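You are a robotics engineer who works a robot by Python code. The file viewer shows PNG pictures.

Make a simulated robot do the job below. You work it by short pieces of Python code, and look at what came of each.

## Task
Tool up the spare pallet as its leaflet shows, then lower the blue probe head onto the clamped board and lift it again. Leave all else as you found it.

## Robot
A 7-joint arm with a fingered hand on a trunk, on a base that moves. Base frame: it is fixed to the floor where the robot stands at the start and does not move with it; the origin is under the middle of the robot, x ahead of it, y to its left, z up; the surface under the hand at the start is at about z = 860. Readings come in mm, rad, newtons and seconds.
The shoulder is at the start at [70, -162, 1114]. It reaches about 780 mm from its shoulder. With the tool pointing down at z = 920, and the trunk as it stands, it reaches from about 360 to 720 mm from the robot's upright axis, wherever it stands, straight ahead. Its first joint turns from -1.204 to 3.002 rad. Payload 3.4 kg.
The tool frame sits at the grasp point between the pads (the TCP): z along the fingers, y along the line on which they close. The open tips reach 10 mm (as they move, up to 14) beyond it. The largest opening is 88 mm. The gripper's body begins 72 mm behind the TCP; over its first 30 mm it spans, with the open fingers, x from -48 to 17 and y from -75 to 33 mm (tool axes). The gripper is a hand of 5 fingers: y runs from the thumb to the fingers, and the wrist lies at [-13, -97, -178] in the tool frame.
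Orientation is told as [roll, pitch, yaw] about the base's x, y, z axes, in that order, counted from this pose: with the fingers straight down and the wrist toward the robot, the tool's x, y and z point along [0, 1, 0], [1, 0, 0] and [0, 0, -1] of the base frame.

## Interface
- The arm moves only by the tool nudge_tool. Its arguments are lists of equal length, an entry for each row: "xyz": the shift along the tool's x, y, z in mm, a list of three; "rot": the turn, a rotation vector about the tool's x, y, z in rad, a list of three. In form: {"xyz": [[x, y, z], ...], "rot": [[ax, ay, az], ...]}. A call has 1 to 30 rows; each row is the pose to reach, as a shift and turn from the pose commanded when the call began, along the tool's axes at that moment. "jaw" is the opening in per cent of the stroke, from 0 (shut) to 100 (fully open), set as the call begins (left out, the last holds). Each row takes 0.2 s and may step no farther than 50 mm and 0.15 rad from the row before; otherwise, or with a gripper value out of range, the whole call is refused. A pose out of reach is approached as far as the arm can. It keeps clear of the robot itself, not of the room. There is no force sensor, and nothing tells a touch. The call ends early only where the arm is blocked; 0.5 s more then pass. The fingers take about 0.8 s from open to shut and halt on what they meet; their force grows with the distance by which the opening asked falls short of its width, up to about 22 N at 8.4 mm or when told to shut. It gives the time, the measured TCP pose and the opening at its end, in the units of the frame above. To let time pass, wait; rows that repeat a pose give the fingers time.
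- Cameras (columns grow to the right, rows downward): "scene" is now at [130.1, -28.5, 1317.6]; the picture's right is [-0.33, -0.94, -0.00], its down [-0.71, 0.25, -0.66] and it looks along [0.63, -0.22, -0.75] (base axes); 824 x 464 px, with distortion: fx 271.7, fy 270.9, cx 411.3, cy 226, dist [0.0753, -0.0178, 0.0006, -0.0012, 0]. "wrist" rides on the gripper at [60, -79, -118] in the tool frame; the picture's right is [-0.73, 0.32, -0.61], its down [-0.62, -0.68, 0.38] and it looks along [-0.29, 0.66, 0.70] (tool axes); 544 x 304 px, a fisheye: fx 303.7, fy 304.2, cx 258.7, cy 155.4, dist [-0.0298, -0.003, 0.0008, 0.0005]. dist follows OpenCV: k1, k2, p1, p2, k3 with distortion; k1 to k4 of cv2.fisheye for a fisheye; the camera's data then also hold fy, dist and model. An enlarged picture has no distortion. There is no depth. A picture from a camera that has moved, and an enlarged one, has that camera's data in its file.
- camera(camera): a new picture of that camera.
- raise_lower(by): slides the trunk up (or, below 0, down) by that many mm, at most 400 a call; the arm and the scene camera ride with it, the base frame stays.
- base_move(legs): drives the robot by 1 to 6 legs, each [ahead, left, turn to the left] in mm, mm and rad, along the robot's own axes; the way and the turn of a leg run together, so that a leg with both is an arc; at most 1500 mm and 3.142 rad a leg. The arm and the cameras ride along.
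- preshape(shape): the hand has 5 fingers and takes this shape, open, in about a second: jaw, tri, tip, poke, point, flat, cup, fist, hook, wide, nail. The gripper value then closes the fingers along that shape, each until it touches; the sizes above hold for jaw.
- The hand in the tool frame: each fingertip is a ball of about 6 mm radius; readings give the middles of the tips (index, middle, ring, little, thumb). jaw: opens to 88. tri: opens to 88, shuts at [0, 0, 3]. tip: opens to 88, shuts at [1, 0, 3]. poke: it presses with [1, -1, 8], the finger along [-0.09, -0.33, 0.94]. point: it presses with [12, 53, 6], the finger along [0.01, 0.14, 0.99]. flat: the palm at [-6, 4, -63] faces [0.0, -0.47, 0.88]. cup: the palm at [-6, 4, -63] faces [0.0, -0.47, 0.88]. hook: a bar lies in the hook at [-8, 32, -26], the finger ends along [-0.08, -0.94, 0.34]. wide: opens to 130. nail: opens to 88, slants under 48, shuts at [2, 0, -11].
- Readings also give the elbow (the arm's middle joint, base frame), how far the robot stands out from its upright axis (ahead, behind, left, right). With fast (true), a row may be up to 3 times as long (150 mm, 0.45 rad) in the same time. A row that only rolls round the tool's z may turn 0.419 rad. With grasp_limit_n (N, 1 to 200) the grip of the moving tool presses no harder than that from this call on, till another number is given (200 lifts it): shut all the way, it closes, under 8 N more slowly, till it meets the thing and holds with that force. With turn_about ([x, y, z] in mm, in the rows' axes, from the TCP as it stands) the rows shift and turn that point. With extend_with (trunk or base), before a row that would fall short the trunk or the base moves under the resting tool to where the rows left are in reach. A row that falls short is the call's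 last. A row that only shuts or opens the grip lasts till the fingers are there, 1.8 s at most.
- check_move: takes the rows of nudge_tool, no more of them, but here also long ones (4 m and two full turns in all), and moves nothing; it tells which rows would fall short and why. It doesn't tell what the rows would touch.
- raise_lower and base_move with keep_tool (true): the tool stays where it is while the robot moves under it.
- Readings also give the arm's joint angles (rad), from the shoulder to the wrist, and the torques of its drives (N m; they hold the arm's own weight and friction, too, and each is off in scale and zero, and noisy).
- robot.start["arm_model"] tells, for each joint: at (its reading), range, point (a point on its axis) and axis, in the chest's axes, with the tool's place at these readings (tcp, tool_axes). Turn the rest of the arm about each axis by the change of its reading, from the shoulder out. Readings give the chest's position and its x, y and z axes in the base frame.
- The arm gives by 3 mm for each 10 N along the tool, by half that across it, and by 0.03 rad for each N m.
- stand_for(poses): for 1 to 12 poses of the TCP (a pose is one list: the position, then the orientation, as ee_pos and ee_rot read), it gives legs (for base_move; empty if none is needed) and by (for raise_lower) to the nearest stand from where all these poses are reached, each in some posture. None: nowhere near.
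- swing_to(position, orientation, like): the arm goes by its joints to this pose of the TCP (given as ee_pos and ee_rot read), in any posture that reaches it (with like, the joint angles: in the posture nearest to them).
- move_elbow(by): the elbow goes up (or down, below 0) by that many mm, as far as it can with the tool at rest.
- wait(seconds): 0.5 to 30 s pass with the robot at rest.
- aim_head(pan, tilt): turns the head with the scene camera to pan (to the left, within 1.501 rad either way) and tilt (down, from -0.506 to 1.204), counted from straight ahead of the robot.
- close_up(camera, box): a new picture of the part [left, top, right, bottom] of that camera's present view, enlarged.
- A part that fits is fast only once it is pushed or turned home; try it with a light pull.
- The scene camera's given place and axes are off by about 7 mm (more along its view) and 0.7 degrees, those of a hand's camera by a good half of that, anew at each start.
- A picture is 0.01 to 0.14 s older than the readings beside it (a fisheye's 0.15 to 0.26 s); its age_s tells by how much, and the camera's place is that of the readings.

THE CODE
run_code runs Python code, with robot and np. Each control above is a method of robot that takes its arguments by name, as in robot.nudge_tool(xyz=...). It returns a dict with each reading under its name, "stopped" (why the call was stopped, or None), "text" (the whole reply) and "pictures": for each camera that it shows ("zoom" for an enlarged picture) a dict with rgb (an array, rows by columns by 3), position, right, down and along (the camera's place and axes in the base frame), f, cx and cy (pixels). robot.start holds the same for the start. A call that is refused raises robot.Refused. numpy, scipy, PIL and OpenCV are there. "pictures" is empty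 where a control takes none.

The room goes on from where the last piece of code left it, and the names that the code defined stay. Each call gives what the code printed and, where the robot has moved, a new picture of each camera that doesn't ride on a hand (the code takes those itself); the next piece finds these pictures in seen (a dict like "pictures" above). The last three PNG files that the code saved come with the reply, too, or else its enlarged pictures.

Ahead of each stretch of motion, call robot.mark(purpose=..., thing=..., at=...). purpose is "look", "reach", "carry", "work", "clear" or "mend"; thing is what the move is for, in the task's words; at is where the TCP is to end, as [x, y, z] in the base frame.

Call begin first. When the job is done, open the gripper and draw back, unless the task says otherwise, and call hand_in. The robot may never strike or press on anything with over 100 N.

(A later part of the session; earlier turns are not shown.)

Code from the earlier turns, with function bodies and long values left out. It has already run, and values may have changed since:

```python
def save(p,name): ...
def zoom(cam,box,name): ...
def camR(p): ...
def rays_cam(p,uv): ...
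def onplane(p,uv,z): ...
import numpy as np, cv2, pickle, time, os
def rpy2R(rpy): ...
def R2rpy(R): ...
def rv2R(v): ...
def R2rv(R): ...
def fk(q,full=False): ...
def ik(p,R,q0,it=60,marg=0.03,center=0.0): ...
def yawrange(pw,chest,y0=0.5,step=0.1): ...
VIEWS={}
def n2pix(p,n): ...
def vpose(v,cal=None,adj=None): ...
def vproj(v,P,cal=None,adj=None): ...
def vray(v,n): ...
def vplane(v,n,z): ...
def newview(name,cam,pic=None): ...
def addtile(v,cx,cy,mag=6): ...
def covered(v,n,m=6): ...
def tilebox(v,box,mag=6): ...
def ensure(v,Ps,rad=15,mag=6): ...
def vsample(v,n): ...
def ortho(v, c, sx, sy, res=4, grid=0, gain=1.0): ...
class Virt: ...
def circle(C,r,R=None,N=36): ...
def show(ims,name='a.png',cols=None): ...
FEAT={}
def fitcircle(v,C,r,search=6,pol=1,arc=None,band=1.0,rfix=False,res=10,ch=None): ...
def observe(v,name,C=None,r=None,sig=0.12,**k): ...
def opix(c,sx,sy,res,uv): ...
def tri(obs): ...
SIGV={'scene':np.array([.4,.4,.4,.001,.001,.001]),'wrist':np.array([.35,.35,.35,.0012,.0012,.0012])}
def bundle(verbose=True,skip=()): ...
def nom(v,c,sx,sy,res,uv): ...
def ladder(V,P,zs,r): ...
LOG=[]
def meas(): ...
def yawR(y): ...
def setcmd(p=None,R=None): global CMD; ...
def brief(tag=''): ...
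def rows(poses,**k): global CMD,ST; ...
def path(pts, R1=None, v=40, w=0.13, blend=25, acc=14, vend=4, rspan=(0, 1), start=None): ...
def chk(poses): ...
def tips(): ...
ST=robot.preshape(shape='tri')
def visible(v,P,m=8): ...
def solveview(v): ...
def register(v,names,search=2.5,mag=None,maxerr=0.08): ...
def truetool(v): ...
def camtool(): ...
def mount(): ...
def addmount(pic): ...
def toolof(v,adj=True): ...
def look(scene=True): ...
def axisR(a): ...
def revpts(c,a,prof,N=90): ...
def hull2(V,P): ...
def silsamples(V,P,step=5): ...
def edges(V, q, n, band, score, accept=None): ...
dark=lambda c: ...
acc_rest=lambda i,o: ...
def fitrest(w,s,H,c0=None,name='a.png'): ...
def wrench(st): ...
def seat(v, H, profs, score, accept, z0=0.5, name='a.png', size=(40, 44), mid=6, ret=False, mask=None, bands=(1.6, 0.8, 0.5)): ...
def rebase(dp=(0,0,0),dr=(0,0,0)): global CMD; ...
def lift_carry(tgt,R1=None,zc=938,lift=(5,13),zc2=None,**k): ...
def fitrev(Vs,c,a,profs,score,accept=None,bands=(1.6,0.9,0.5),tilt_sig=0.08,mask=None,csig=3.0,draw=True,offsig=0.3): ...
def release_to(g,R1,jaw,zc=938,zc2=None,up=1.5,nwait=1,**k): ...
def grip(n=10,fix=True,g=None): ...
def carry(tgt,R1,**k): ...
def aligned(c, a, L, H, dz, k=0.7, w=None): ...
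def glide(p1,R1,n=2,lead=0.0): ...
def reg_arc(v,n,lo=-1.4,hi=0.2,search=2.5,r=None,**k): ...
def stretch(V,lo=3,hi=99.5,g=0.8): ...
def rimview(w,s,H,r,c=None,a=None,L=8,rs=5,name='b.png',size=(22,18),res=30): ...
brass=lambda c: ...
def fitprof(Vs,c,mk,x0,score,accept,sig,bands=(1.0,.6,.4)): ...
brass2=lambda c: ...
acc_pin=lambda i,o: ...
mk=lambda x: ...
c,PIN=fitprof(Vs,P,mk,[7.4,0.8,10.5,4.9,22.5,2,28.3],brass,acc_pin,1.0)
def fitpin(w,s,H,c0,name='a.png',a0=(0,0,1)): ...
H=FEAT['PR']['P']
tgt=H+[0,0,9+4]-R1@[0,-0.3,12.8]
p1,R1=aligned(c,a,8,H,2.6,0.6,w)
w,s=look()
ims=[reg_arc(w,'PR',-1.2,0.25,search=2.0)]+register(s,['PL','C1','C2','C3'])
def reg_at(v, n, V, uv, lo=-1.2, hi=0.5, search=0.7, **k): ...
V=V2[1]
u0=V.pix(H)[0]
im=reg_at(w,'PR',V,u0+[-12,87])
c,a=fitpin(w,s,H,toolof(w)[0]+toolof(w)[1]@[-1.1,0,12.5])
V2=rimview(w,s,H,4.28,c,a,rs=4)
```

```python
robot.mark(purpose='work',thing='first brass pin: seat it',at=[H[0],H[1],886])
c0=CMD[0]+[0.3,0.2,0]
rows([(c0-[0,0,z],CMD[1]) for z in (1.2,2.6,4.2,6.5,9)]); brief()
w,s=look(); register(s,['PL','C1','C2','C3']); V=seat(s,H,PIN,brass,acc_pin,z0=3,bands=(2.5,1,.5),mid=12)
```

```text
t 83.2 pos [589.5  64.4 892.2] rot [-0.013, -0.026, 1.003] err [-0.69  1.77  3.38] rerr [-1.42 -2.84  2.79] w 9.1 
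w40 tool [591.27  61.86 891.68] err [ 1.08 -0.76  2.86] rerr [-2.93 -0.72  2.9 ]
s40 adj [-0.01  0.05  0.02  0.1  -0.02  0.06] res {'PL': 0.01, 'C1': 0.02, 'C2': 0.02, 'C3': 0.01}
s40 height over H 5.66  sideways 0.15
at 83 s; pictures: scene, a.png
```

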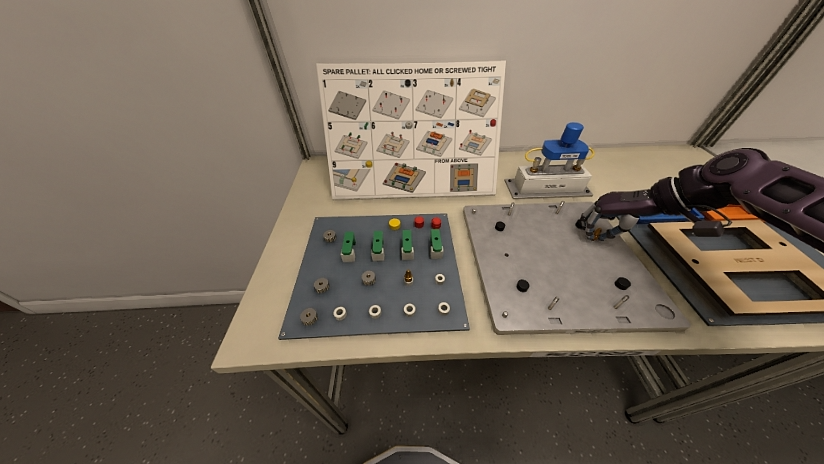

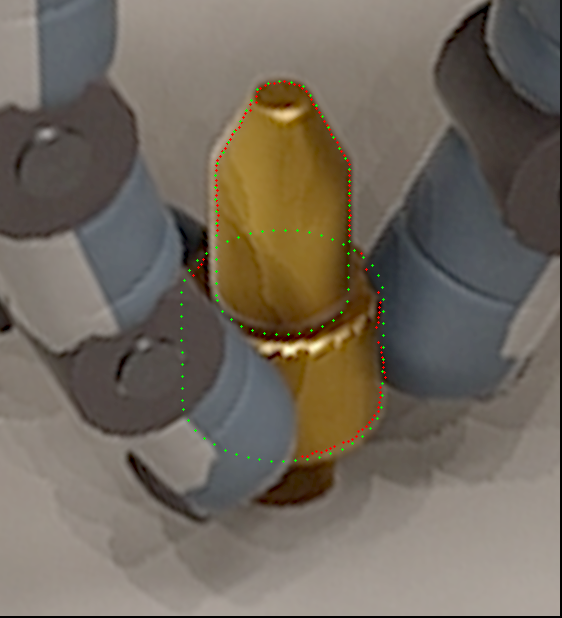

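```python
c0=CMD[0].copy(); tq1=np.array(LOG[-2][1]['joint torques'])
def force(tq): return np.linalg.lstsq(wrench(ST)[:3].T,np.array(ST['joint torques'])-tq,rcond=None)[0]
print('F',force(tq1))
rows([(c0-[0,0,z],CMD[1]) for z in (2,4,6,8)]); brief(); print('F',force(tq1),ST['fingertips'])
w,s=look(); register(s,['PL','C1','C2','C3']); 
V=seat(s,H,PIN,brass,acc_pin,z0=1.5,bands=(2.5,1,.5),mid=12,name=None); ensure(w,[H+[0,0,12]],18,4); show([V,Virt(w,H+[0,0,12],40,44,14,1.6)])
```

```text
F [-0.19 -1.48 -5.91]
 t 84.4 pos [589.7  65.  887.9] rot [-0.016, -0.026, 1.002] err [-0.49  2.37  7.08] rerr [-3.04 -5.37  1.71] w 9.8 
F [  1.7    0.16 -11.28] [[6.9, 6.7, 2.4], [-8.7, 9.6, 2.7], [-21.2, -3.1, -54.8], [-30.9, -4.8, -58.6], [-0.5, -10.3, 2.2]]
w41 tool [590.76  64.4  887.69] err [0.58 1.77 6.87] rerr [-3.72 -5.26  1.11]
s41 adj [-0.01  0.07  0.02  0.13 -0.04  0.16] res {'PL': 0.01, 'C1': 0.02, 'C2': 0.04, 'C3': 0.02}
s41 height over H 2.68  sideways 0.43
at 84 s; pictures: scene, a.png
```

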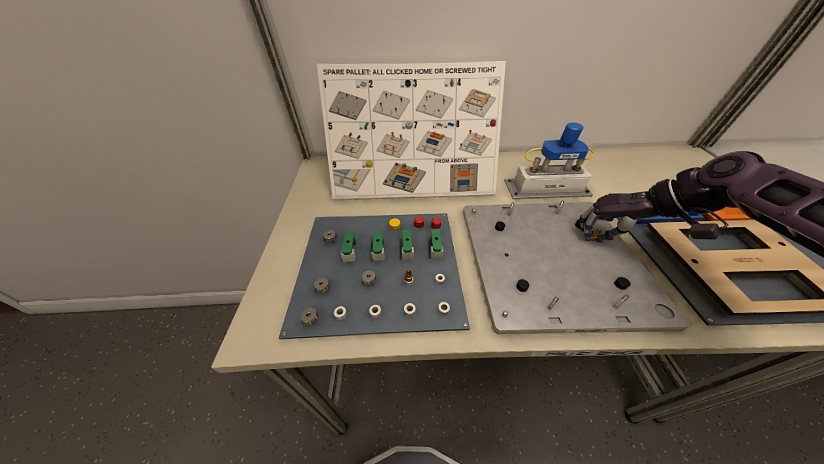

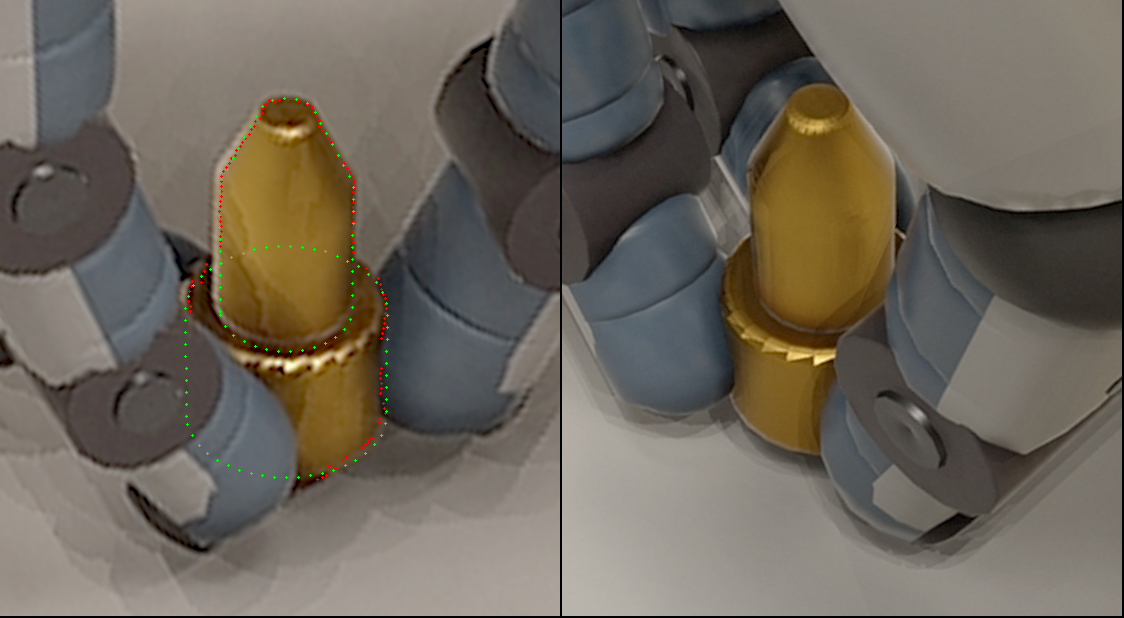

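```python
robot.mark(purpose='work',thing='first brass pin: grip higher to press it home',at=[H[0],H[1],892])
c1=np.array([H[0]-0.3,H[1]-0.3,891.0])
rows([(CMD[0]+[0,0,6],CMD[1])]+glide(c1,yawR(1.0),1)*2,jaw=25); brief()
w,s=look(); register(s,['PL','C1','C2','C3']); 
V=seat(s,H,PIN,brass,acc_pin,z0=1.5,bands=(2.5,1,.5),mid=12,name=None); ensure(w,[H+[0,0,12]],18,4); show([V,Virt(w,H+[0,0,12],40,44,14,1.6)])
```

```text
t 85.5 pos [591.3  62.6 890.5] rot [0.002, -0.001, 1.0] err [-0.2   0.52 -0.5 ] rerr [1.92 1.14 0.  ] w 22.4 
w42 tool [592.33  62.13 891.35] err [0.83 0.05 0.35] rerr [1.58 1.7  1.42]
s42 adj [-0.06  0.07  0.06  0.04  0.02  0.13] res {'PL': 0.03, 'C1': 0.01, 'C2': 0.03, 'C3': 0.01}
s42 height over H 1.77  sideways 0.53
at 86 s; pictures: scene, a.png
```

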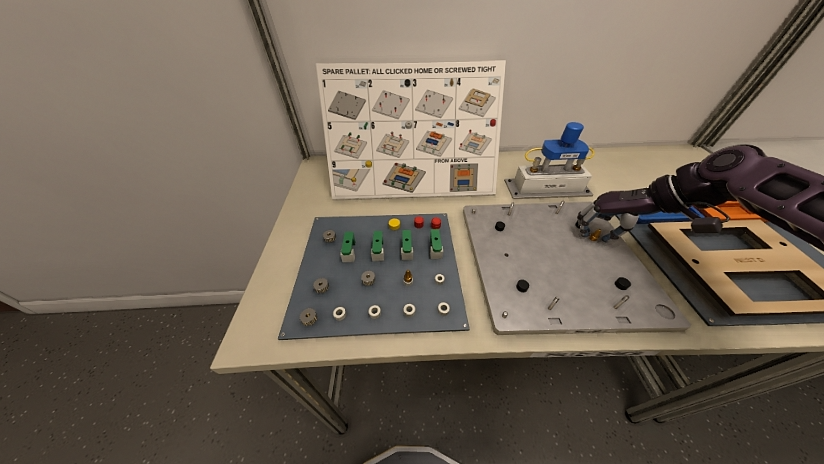

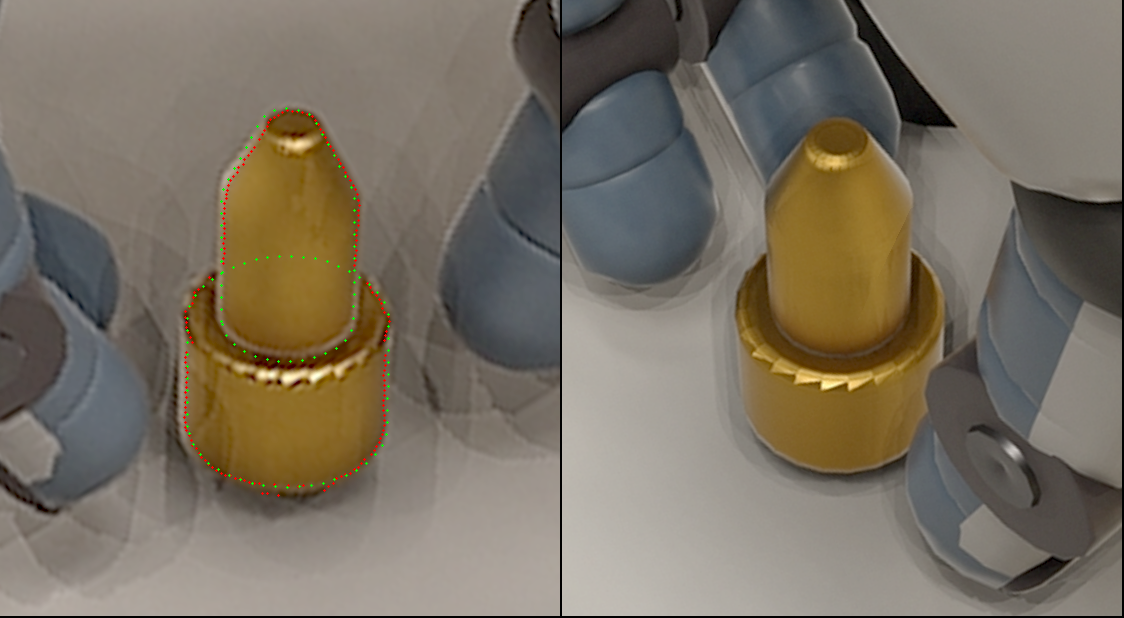

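```python
c1=CMD[0]+[0,0,0.6]
rows([(c1,CMD[1])],jaw=0,grasp_limit_n=18); brief(); print(ST['fingertips']); tq1=np.array(ST['joint torques'])
rows([(c1-[0,0,z],CMD[1]) for z in (3,6,9,12,14)]); brief(); print('F',force(tq1),ST['fingertips'])
w,s=look(); register(s,['PL','C1','C2','C3']); 
V=seat(s,H,PIN,brass,acc_pin,z0=0.8,bands=(2,1,.5),mid=12,name=None); ensure(w,[H+[0,0,12]],18,4); show([V,Virt(w,H+[0,0,12],40,44,14,1.6)])
```

```text
t 86.7 pos [591.1  62.2 890.7] rot [0.004, -0.001, 1.0] err [-0.4   0.12 -0.9 ] rerr [3.   2.83 0.  ] w 8.5 
[[7.8, 8.9, 3.1], [-7.6, 8.2, 3.2], [-21.0, -6.2, -49.4], [-31.5, -7.1, -53.4], [-0.1, -10.0, 1.5]]
 t 88.1 pos [593.6  61.9 887.6] rot [-0.006, -0.008, 1.0] err [ 2.1  -0.18 10.  ] rerr [ 3.49 -9.37 -0.02] w 7.0 
F [ -2.67   5.77 -19.  ] [[8.2, 10.0, 2.8], [-7.6, 2.5, 0.5], [-21.3, -3.7, -55.0], [-30.8, -4.1, -59.0], [0.1, -9.3, 0.8]]
w43 tool [593.48  60.55 887.6 ] err [ 1.98 -1.53 10.  ] rerr [  4.2  -12.77   0.49]
s43 adj [-0.02  0.09  0.05  0.17 -0.05  0.2 ] res {'PL': 0.01, 'C1': 0.01, 'C2': 0.04, 'C3': 0.01}
s43 height over H -0.69  sideways -0.95
at 88 s; pictures: scene, a.png
```

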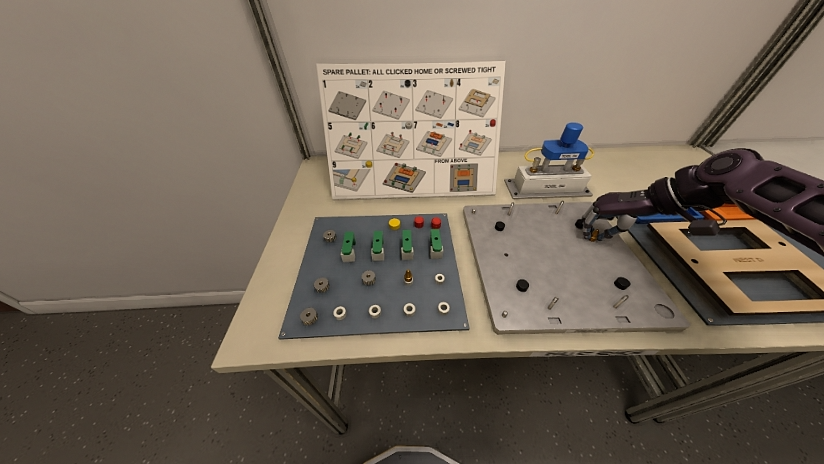

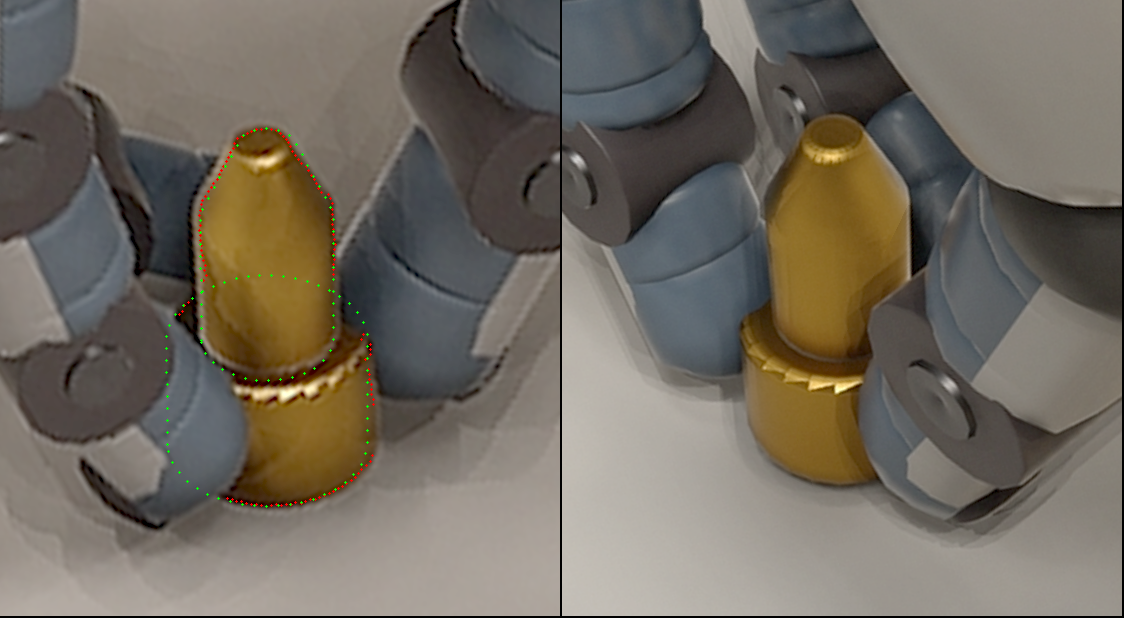

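```python
robot.mark(purpose='work',thing='first brass pin: light pull check',at=[H[0],H[1],891])
rows([(c1+[0,0,z],CMD[1]) for z in (-9,-4,-1,0.5)]); brief(); print('F',force(tq1),ST['fingertips'])
w,s=look(); register(s,['PL','C1','C2','C3']); 
V=seat(s,H,PIN,brass,acc_pin,z0=0.8,bands=(2,1,.5),mid=12,name=None); ensure(w,[H+[0,0,12]],18,4); show([V,Virt(w,H+[0,0,12],40,44,14,1.6)])
```

```text
t 89.4 pos [590.9  61.5 891.1] rot [0.002, 0.002, 1.0] err [-0.6  -0.58 -1.  ] rerr [-0.6   2.76 -0.  ] w 5.0 
F [0.25 3.85 2.24] [[8.7, 10.1, 4.4], [-8.5, -2.5, -2.4], [-21.1, -2.6, -55.2], [-30.8, -4.1, -59.0], [-1.6, -6.7, 0.7]]
w44 tool [592.72  60.11 890.38] err [ 1.22 -1.97 -1.72] rerr [-0.67  2.79  0.86]
s44 adj [-0.03  0.08  0.03  0.12 -0.    0.18] res {'PL': 0.01, 'C1': 0.0, 'C2': 0.03, 'C3': 0.01}
s44 height over H -0.06  sideways -1.00
at 89 s; pictures: scene, a.png
```

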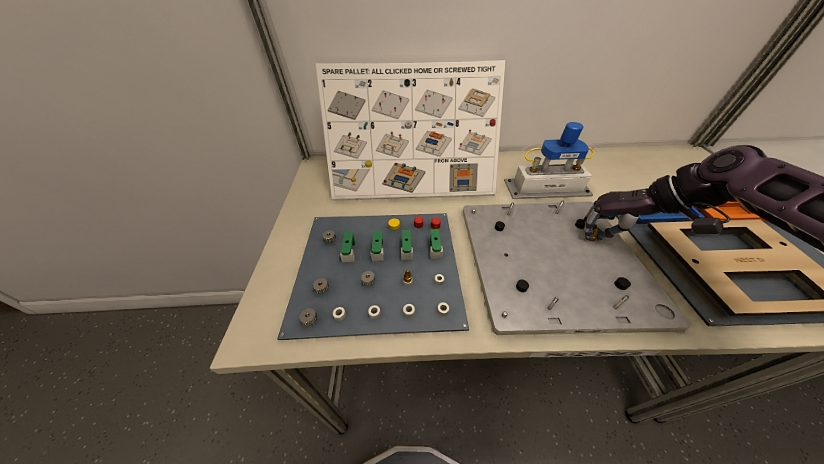

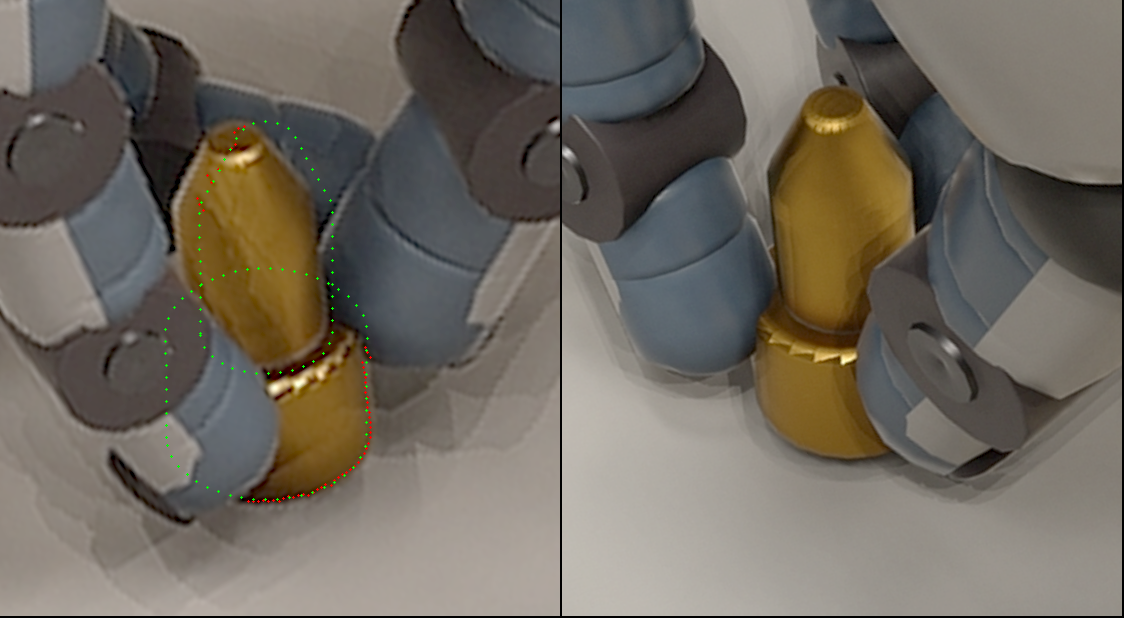

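```python
robot.mark(purpose='clear',thing='first brass pin',at=[H[0],H[1],892])
rows([CMD]*2,jaw=25); brief()
w,s=look(); register(s,['PL','C1','C2','C3']); 
V=seat(s,H,PIN,brass,acc_pin,z0=0.8,bands=(2,1,.5),mid=12,name=None); ensure(w,[H+[0,0,12]],18,4); show([V,Virt(w,H+[0,0,12],40,44,14,1.6)])
```

```text
t 91.0 pos [592.1  62.6 892.2] rot [0.001, 0.0, 1.001] err [0.6  0.52 0.1 ] rerr [0.54 0.84 1.  ] w 22.2 
w45 tool [591.9   62.82 892.25] err [0.4  0.74 0.15] rerr [1.2  1.55 2.86]
s45 adj [-0.06  0.09  0.1   0.08 -0.05  0.21] res {'PL': 0.03, 'C1': 0.02, 'C2': 0.03, 'C3': 0.0}
s45 height over H -0.05  sideways -0.93
at 91 s; pictures: scene, a.png
```

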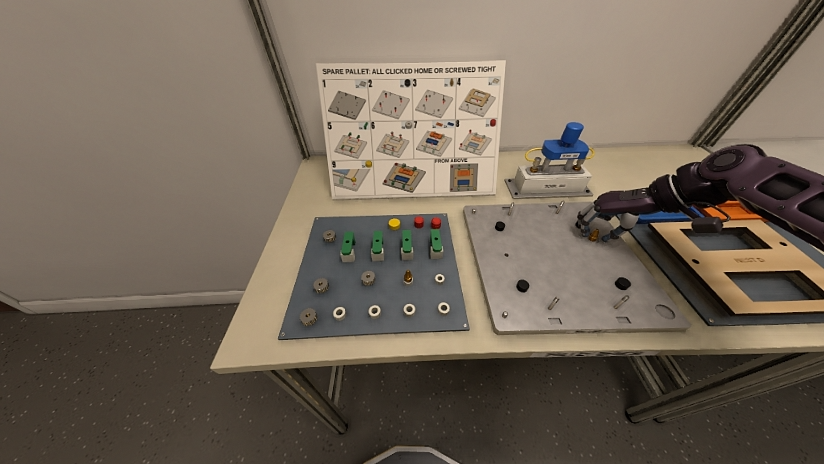

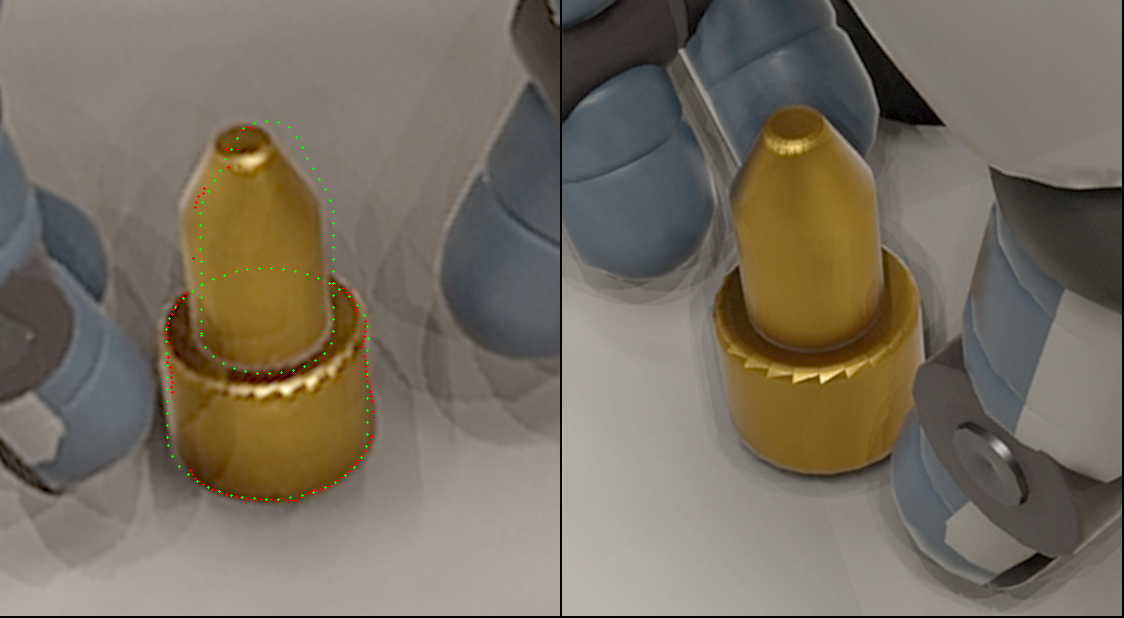

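```python
for v in (w,s): ensure(v,[H+[0,0,10]],20,4 if v is w else 6)
Vs=[Virt(v,H+[0,0,11],36,46,14,1.6) for v in (s,w)]
c,a=fitrev(Vs,H+[0,0,.8],[0.05,0.07,1],PIN,brass,acc_pin,bands=(2.0,1.2,.6),tilt_sig=0.2,offsig=1.5,csig=0.7)
print(c-H,c-a*4.5-H); show(Vs)
ww,ss=VIEWS['w42'],VIEWS['s42']
Vs=[Virt(v,H+[0,0,11],36,46,14,1.6) for v in (ss,ww)]
c2,a2=fitrev(Vs,H+[0,0,1.8],[0,0,1],PIN,brass,acc_pin,bands=(2.0,1.2,.6),tilt_sig=0.2,offsig=1.5,csig=0.7); print(c2-H,c2-a2*4.5-H)
```

```text
fit c [591.6   62.96 875.26] tilt mrad [22.94 91.89] sd [0.31 0.31 0.35 4.48 3.81] offs [-0.01  0.01 -0.56  0.05]
[-0.2   0.58  0.79] [-0.3   0.17 -3.69]
fit c [591.68  62.19 876.33] tilt mrad [-31.76  -5.26] sd [0.29 0.3  0.34 4.42 3.82] offs [ 0.01 -0.   -0.31 -0.06]
[-0.12 -0.19  1.85] [ 0.02 -0.16 -2.64]
at 91 s; pictures: a.png
```

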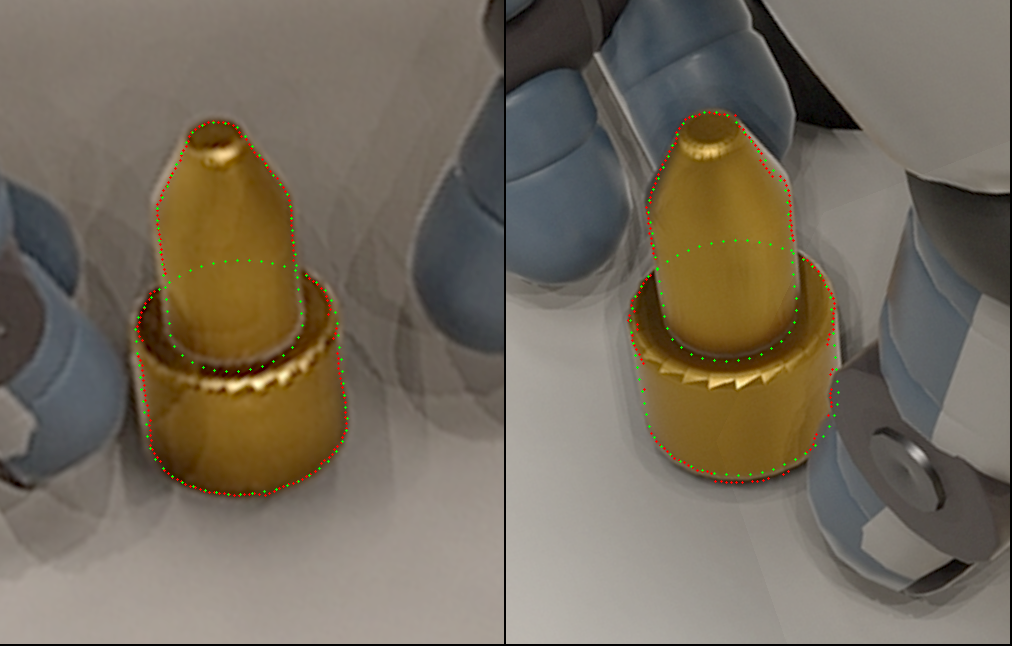

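```python
robot.mark(purpose='mend',thing='first brass pin: set upright and press home',at=[H[0],H[1],886])
c1=np.array([H[0]-0.2,H[1]+0.3,887.6])
rows([(c1+[0,0,1.5],CMD[1]),(c1,CMD[1])]); rows([CMD],jaw=0,grasp_limit_n=13); brief(); print(ST['fingertips']); tq1=np.array(ST['joint torques'])
def pinpose(w,s,H,z0=0.5,a0=(0,0,1),name='a.png'):
    register(s,['PL','C1','C2','C3','N1'])
    for v in (w,s): ensure(v,[H+[0,0,10]],20,4 if v is w else 6)
    Vs=[Virt(v,H+[0,0,11],36,46,14,1.6) for v in (s,w)]
    c,a=fitrev(Vs,H+[0,0,z0],a0,PIN,brass,acc_pin,bands=(2.5,2.0,1.2,.6),tilt_sig=0.2,offsig=1.5,csig=0.7)
    print('off',c-H); show(Vs,name); return c,a
w,s=look(); c,a=pinpose(w,s,H,0.8,(0.02,0.06,1))
```

```text
t 92.9 pos [592.   63.1 887.5] rot [0.001, 0.0, 1.001] err [ 0.4   0.42 -0.1 ] rerr [0.54 0.84 1.  ] w 8.7 
[[8.1, 10.0, 3.3], [-7.6, 10.2, 3.1], [-20.8, -4.7, -48.3], [-30.1, -7.0, -54.1], [-0.5, -10.2, 2.5]]
w46 tool [591.97  62.37 886.74] err [ 0.37 -0.31 -0.86] rerr [-0.32  1.16  2.14]
s46 adj [-0.03  0.08  0.06  0.07 -0.03  0.18] res {'PL': 0.03, 'C1': 0.02, 'C2': 0.03, 'C3': 0.01, 'N1': 0.06}
fit c [591.79  62.82 875.1 ] tilt mrad [11.18 70.4 ] sd [0.34 0.35 0.4  5.09 5.09] offs [-0.    0.   -0.05  0.7 ]
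off [-0.01  0.44  0.63]
at 93 s; pictures: scene, a.png
```

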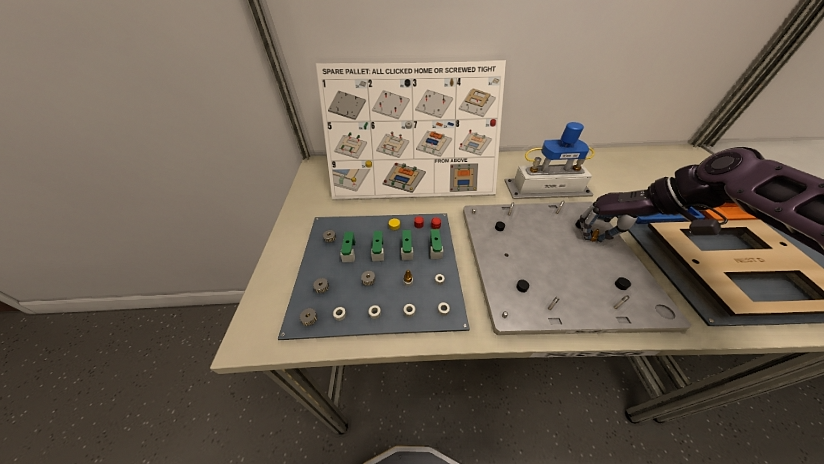

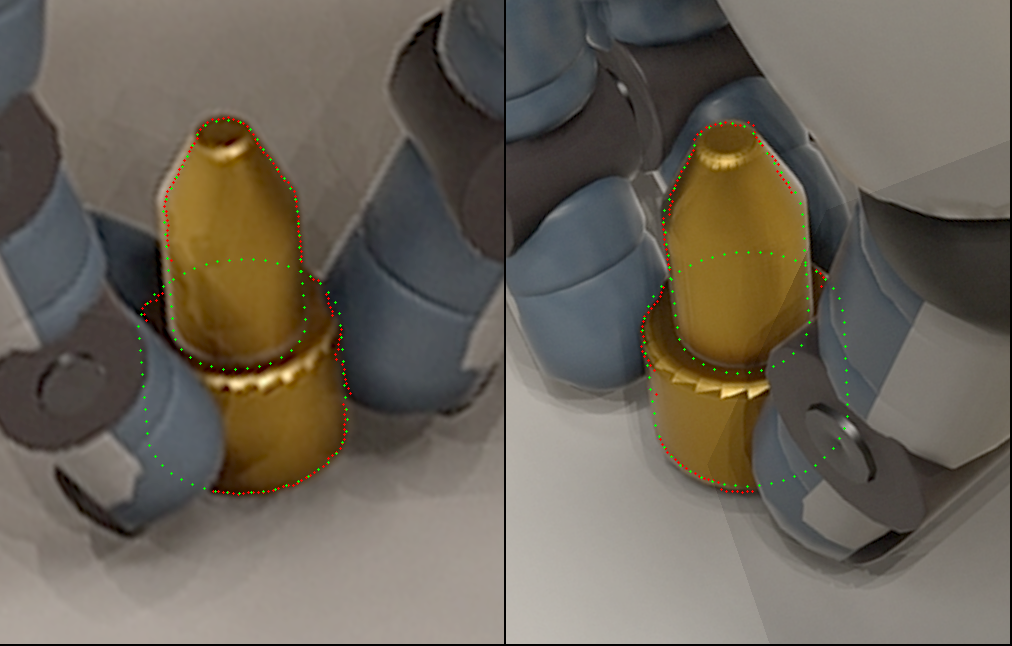

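```python
Q=rv2R(np.cross(a,[0,0,1])*0.8); piv=H-[0,0,3]
p1=piv+Q@(CMD[0]-piv); R1=Q@CMD[1]; p0,Rc=CMD; rv=R2rv(Q)
rows([(p0+(p1-p0)*u-[0,0,z],rv2R(rv*u)@Rc) for u,z in ((.5,2),(1,5),(1,8),(1,11),(1,12))]); brief(); print('F',force(tq1),ST['fingertips'])
w,s=look(); c,a=pinpose(w,s,H,0.3,(0,0.02,1))
```

```text
t 94.1 pos [590.1  62.5 886.4] rot [0.018, -0.053, 0.996] err [-1.35  0.73 10.81] rerr [-1.87 -4.58 -3.66] w 8.9 
F [  0.56   3.02 -19.64] [[8.1, 10.3, 3.9], [-8.1, 9.0, 2.2], [-21.0, -5.0, -55.4], [-30.7, -4.6, -59.0], [0.2, -9.0, 1.3]]
w47 tool [591.13  61.16 886.27] err [-0.32 -0.61 10.68] rerr [ 0.92 -3.68 -1.76]
s47 adj [-0.03  0.07  0.07  0.1  -0.06  0.11] res {'PL': 0.02, 'C1': 0.02, 'C2': 0.02, 'C3': 0.01}
fit c [591.81  62.7  874.95] tilt mrad [ 6.63 23.07] sd [0.34 0.35 0.4  5.   4.94] offs [-0.01  0.   -0.23  0.32]
off [0.02 0.33 0.48]
at 94 s; pictures: scene, a.png
```

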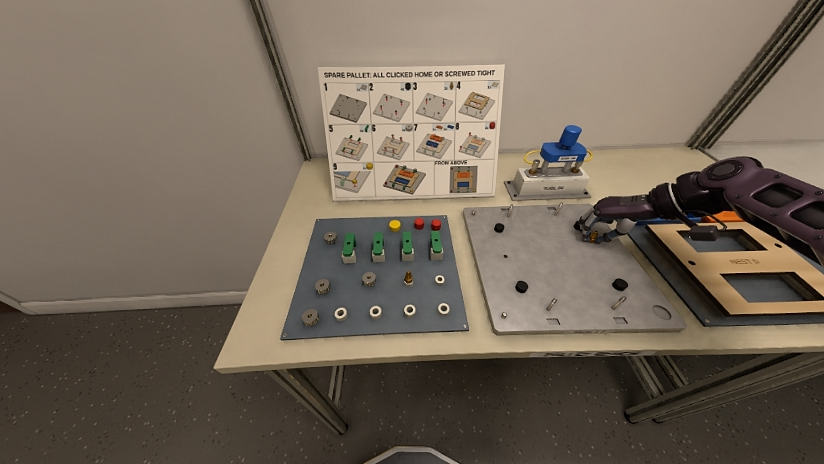

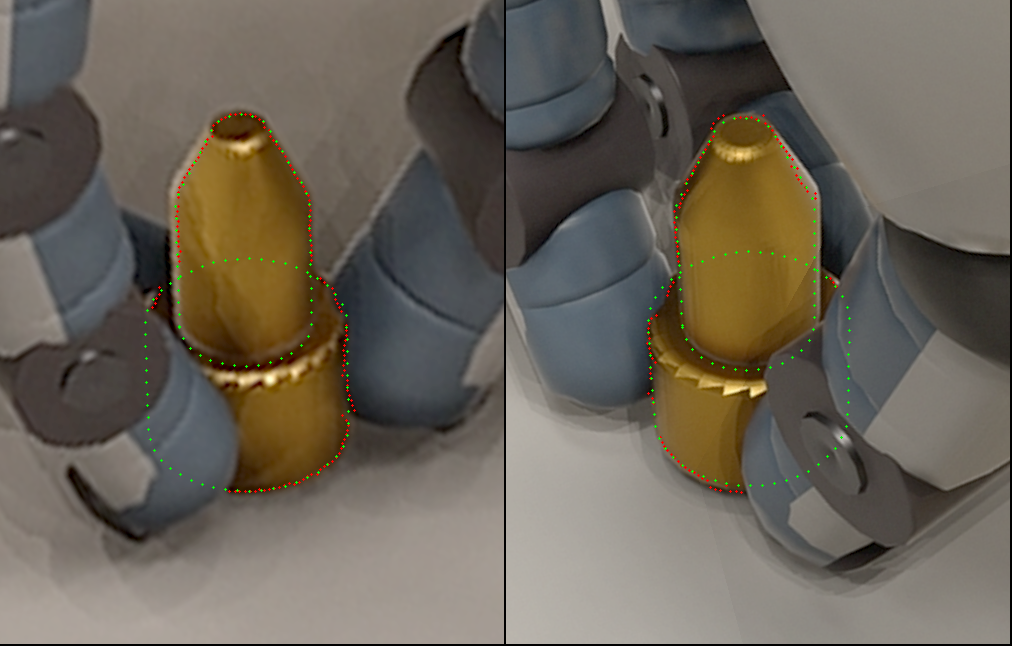

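```python
robot.mark(purpose='work',thing='first brass pin: light pull check',at=[H[0],H[1],889])
c1=p1.copy()
rows([(c1+[0,0,z],CMD[1]) for z in (-7,-2,1,2.5)]); brief(); print('F',force(tq1),ST['fingertips'])
w,s=look(); c,a=pinpose(w,s,H,0.5,(0,0.02,1))
```

```text
t 95.3 pos [591.1  61.4 888.5] rot [0.024, -0.048, 1.0] err [-0.35 -0.37 -1.59] rerr [-2.83  3.16  0.65] w 7.5 
F [1.19 0.98 7.03] [[8.1, 10.3, 3.9], [-7.4, 8.6, 1.4], [-21.0, -5.0, -55.4], [-30.7, -4.6, -59.0], [-0.5, -9.4, 1.9]]
w48 tool [592.15  62.21 887.37] err [ 0.7   0.44 -2.72] rerr [-0.52  5.24  1.63]
s48 adj [-0.05  0.12  0.1   0.23 -0.07  0.21] res {'PL': 0.03, 'C1': 0.0, 'C2': 0.04, 'C3': 0.01}
fit c [591.92  62.78 875.02] tilt mrad [22.17 33.82] sd [0.34 0.35 0.41 5.17 5.3 ] offs [-0.   -0.   -0.49  0.01]
off [0.12 0.4  0.54]
at 95 s; pictures: scene, a.png
```

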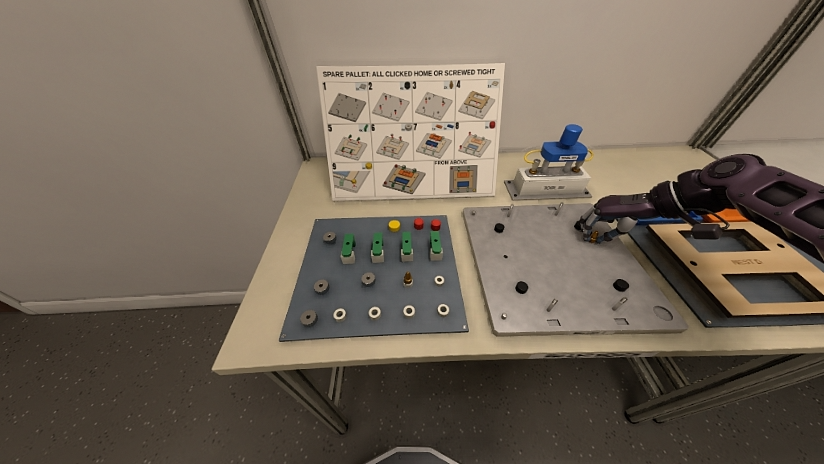

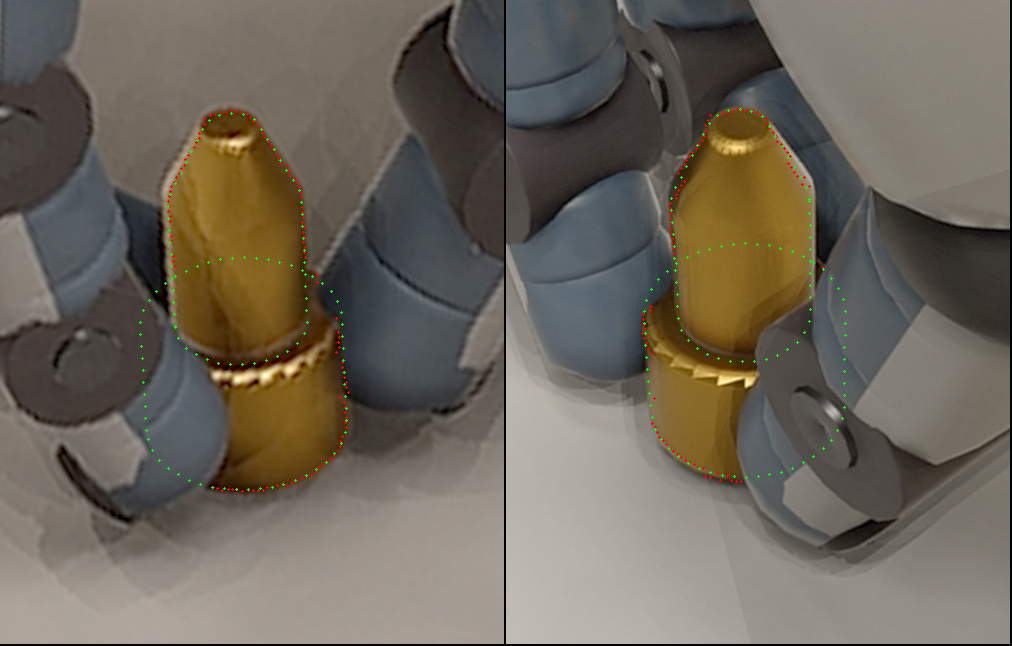

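```python
robot.mark(purpose='clear',thing='first brass pin',at=[H[0],H[1],889])
rows([(c1+[0,0,0.5],CMD[1])]*2,jaw=27); brief()
w,s=look(); c,a=pinpose(w,s,H,0.3,(0,0.02,1)); seat(s,H,PIN,brass,acc_pin,z0=0.3,mid=12,name=None)
seat(s,FEAT['T2']['P'],PIN,brass,acc_pin,z0=0.0,mid=12,name=None);
```

```text
t 96.3 pos [591.7  63.3 889.4] rot [0.023, -0.051, 1.002] err [0.25 1.53 1.31] rerr [-0.85  0.7   2.6 ] w 22.4 
w49 tool [594.21  62.26 888.05] err [ 2.75  0.49 -0.03] rerr [-0.19  1.31  1.75]
s49 adj [-0.02  0.1   0.06  0.23 -0.06  0.12] res {'PL': 0.01, 'C1': 0.01, 'C2': 0.03, 'C3': 0.03, 'N1': 0.14}
fit c [591.91  62.6  875.11] tilt mrad [50.7  30.98] sd [0.32 0.32 0.36 4.69 3.96] offs [-0.   -0.    0.19  0.34]
off [0.11 0.22 0.64]
s49 height over H 0.48  sideways -1.23
s49 height over H -0.13  sideways -0.01
at 96 s; pictures: scene, a.png
```

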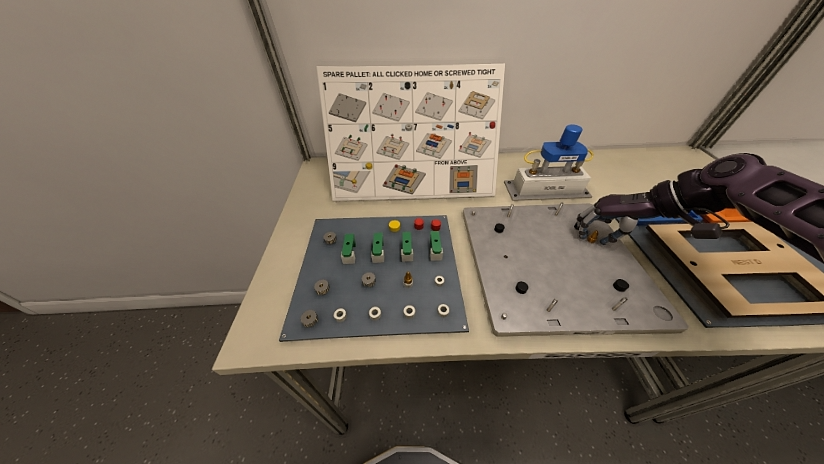

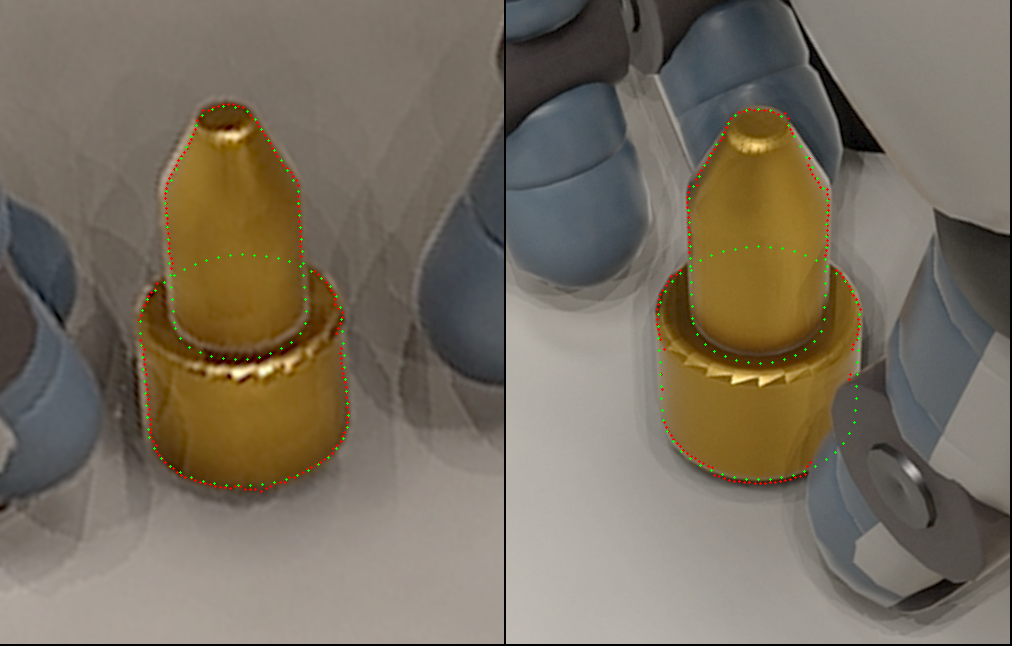

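```python
T=FEAT['T2']['P']; g=T+[0,0,13.0]
robot.mark(purpose='reach',thing='second brass locating pin',at=g.tolist())
release_to(g,yawR(1.05),33,zc=940,zc2=932,up=1.0,nwait=0); grip(12)
H=FEAT['PL']['P']; R1=yawR(1.05); tgt=H+[0,0,9+3]-R1@[-0.5,-0.3,12.8]
robot.mark(purpose='carry',thing='second brass pin to the left pin hole',at=[H[0],H[1],887])
carry(tgt,R1,zc=940)
w,s=look(); register(s,['C1','C2','C3','N1']); V2=rimview(w,s,H,4.28)
```

```text
at grasp t 100.1 pos [486.3 448.2 889. ] rot [-0.002, 0.002, 1.049] err [-1.57  0.98  1.6 ] rerr [-2.73 -0.74 -1.  ] w 29.2 
w50 tool [487.65 447.79 888.63] err [-0.22  0.57  1.23] rerr [-0.55  0.08  0.35]
grip t 100.8 pos [487.7 446.4 887.7] rot [-0.002, 0.0, 1.049] err [-0.71 -0.36  1.15] rerr [-1.   -1.73 -1.  ] w 14.8 
[[7.3, 12.4, 3.6], [-7.7, 12.7, 3.3], [-21.1, -5.5, -45.4], [-30.9, -7.5, -51.7], [-0.6, -15.8, 2.1]]
hover t 103.8 pos [548.1 248.3 897.5] rot [-0.002, 0.002, 1.049] err [ 0.79 -0.86 -1.79] rerr [-2.73 -0.74 -1.  ] w 6.8 
[[7.3, 7.3, 4.1], [-7.5, 8.1, 3.1], [-21.1, -4.0, -54.3], [-30.8, -5.1, -59.1], [0.3, -11.8, 1.9]]
w51 tool [547.19 249.37 898.47] err [-0.12  0.21 -0.82] rerr [0.23 1.05 1.32]
s51 adj [ 0.02  0.07 -0.    0.16 -0.05  0.16] res {'C1': 0.01, 'C2': 0.03, 'C3': 0.01, 'N1': 0.03}
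at 104 s; pictures: scene, b.png
```

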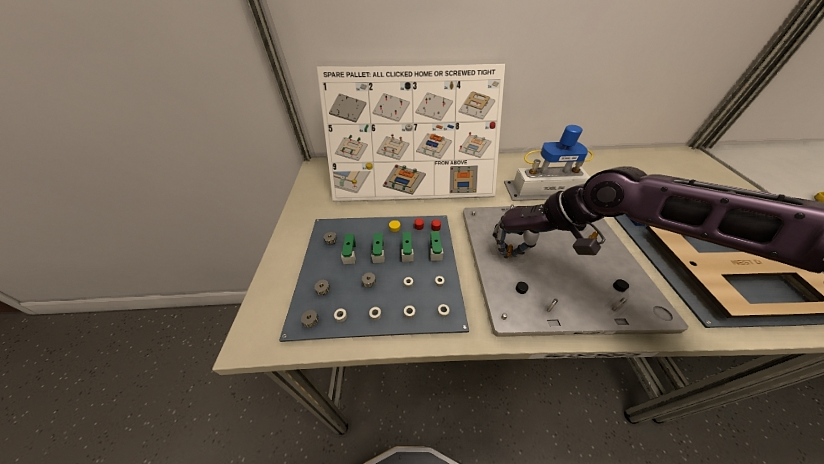

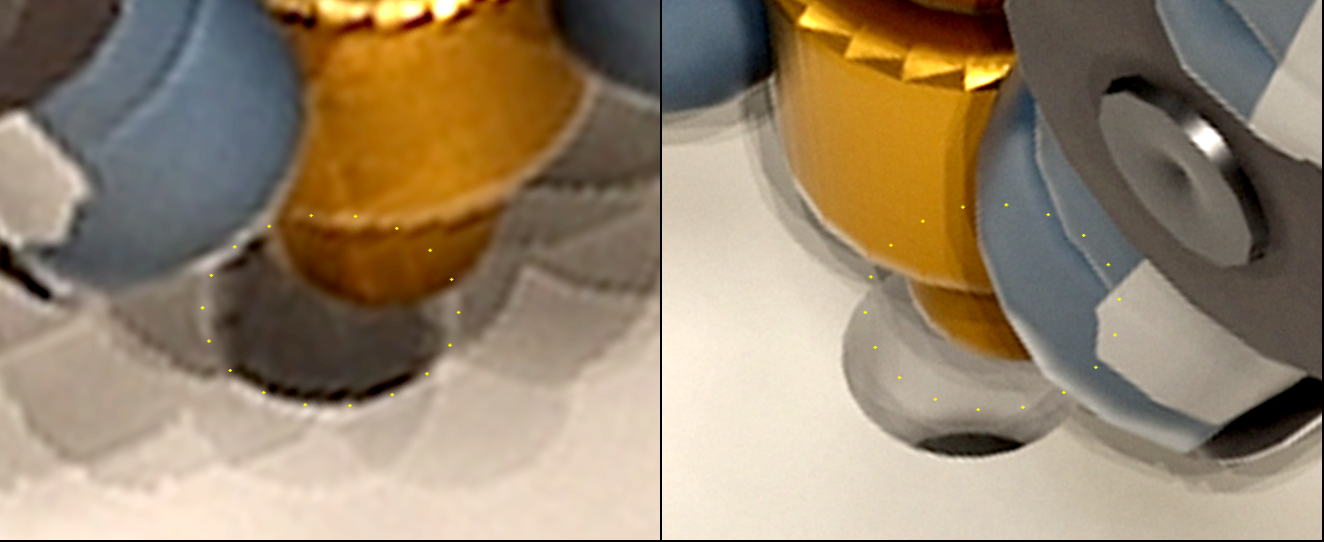

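```python
def grip(n=10,fix=True,g=None):
    p=CMD[0]
    if fix:
        w=look(False); e=(toolof(w)[0]+meas()[0])/2-(CMD[0] if g is None else g)
        if np.linalg.norm(e)>1.8: rows([(CMD[0]-np.clip(e,-3,3)*0.7,CMD[1])])
    rows([CMD],jaw=0,grasp_limit_n=n); brief('grip'); print(ST['fingertips'])
SIGV['wrist']=np.array([1.0,1.0,1.0,.0012,.0012,.0012])
V=V2[1]; im=reg_at(w,'PL',V,V.pix(H)[0]+[-22,48],lo=-1.5)
c,a=fitpin(w,s,H,toolof(w)[0]+toolof(w)[1]@[-0.5,-1.5,12.5],name='c.png')
p1,R1=aligned(c,a,8,H,2.5,0.7,w)
rows(glide(p1,R1,2,0.6)); brief()
w,s=look(); register(s,['C1','C2','C3','N1']); V2=rimview(w,s,H,4.28)
```

```text
w51 adj [ 1.45 -0.11  0.8   0.03 -0.37 -0.1 ] res {'PL': 0.03}
fit c [547.35 247.25 886.41] tilt mrad [-33.76  55.87] sd [0.28 0.2  0.36 5.22 6.28] offs [ 0.03  0.07  0.34 -1.04]
in tool [ 0.15 -2.41 12.9 ] tip-hole [ 0.02 -1.85  3.93]
 t 104.4 pos [547.3 249.5 897.6] rot [0.041, -0.022, 1.051] err [-0.49 -0.69 -0.31] rerr [0.46 1.03 1.47] w 6.8 
w52 tool [549.21 249.39 897.89] err [ 1.43 -0.79 -0.02] rerr [-1.53  0.79  1.06]
s52 adj [ 0.01  0.07 -0.01  0.21 -0.02  0.15] res {'C1': 0.01, 'C2': 0.03, 'C3': 0.0, 'N1': 0.08}
at 104 s; pictures: scene, c.png, b.png
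```

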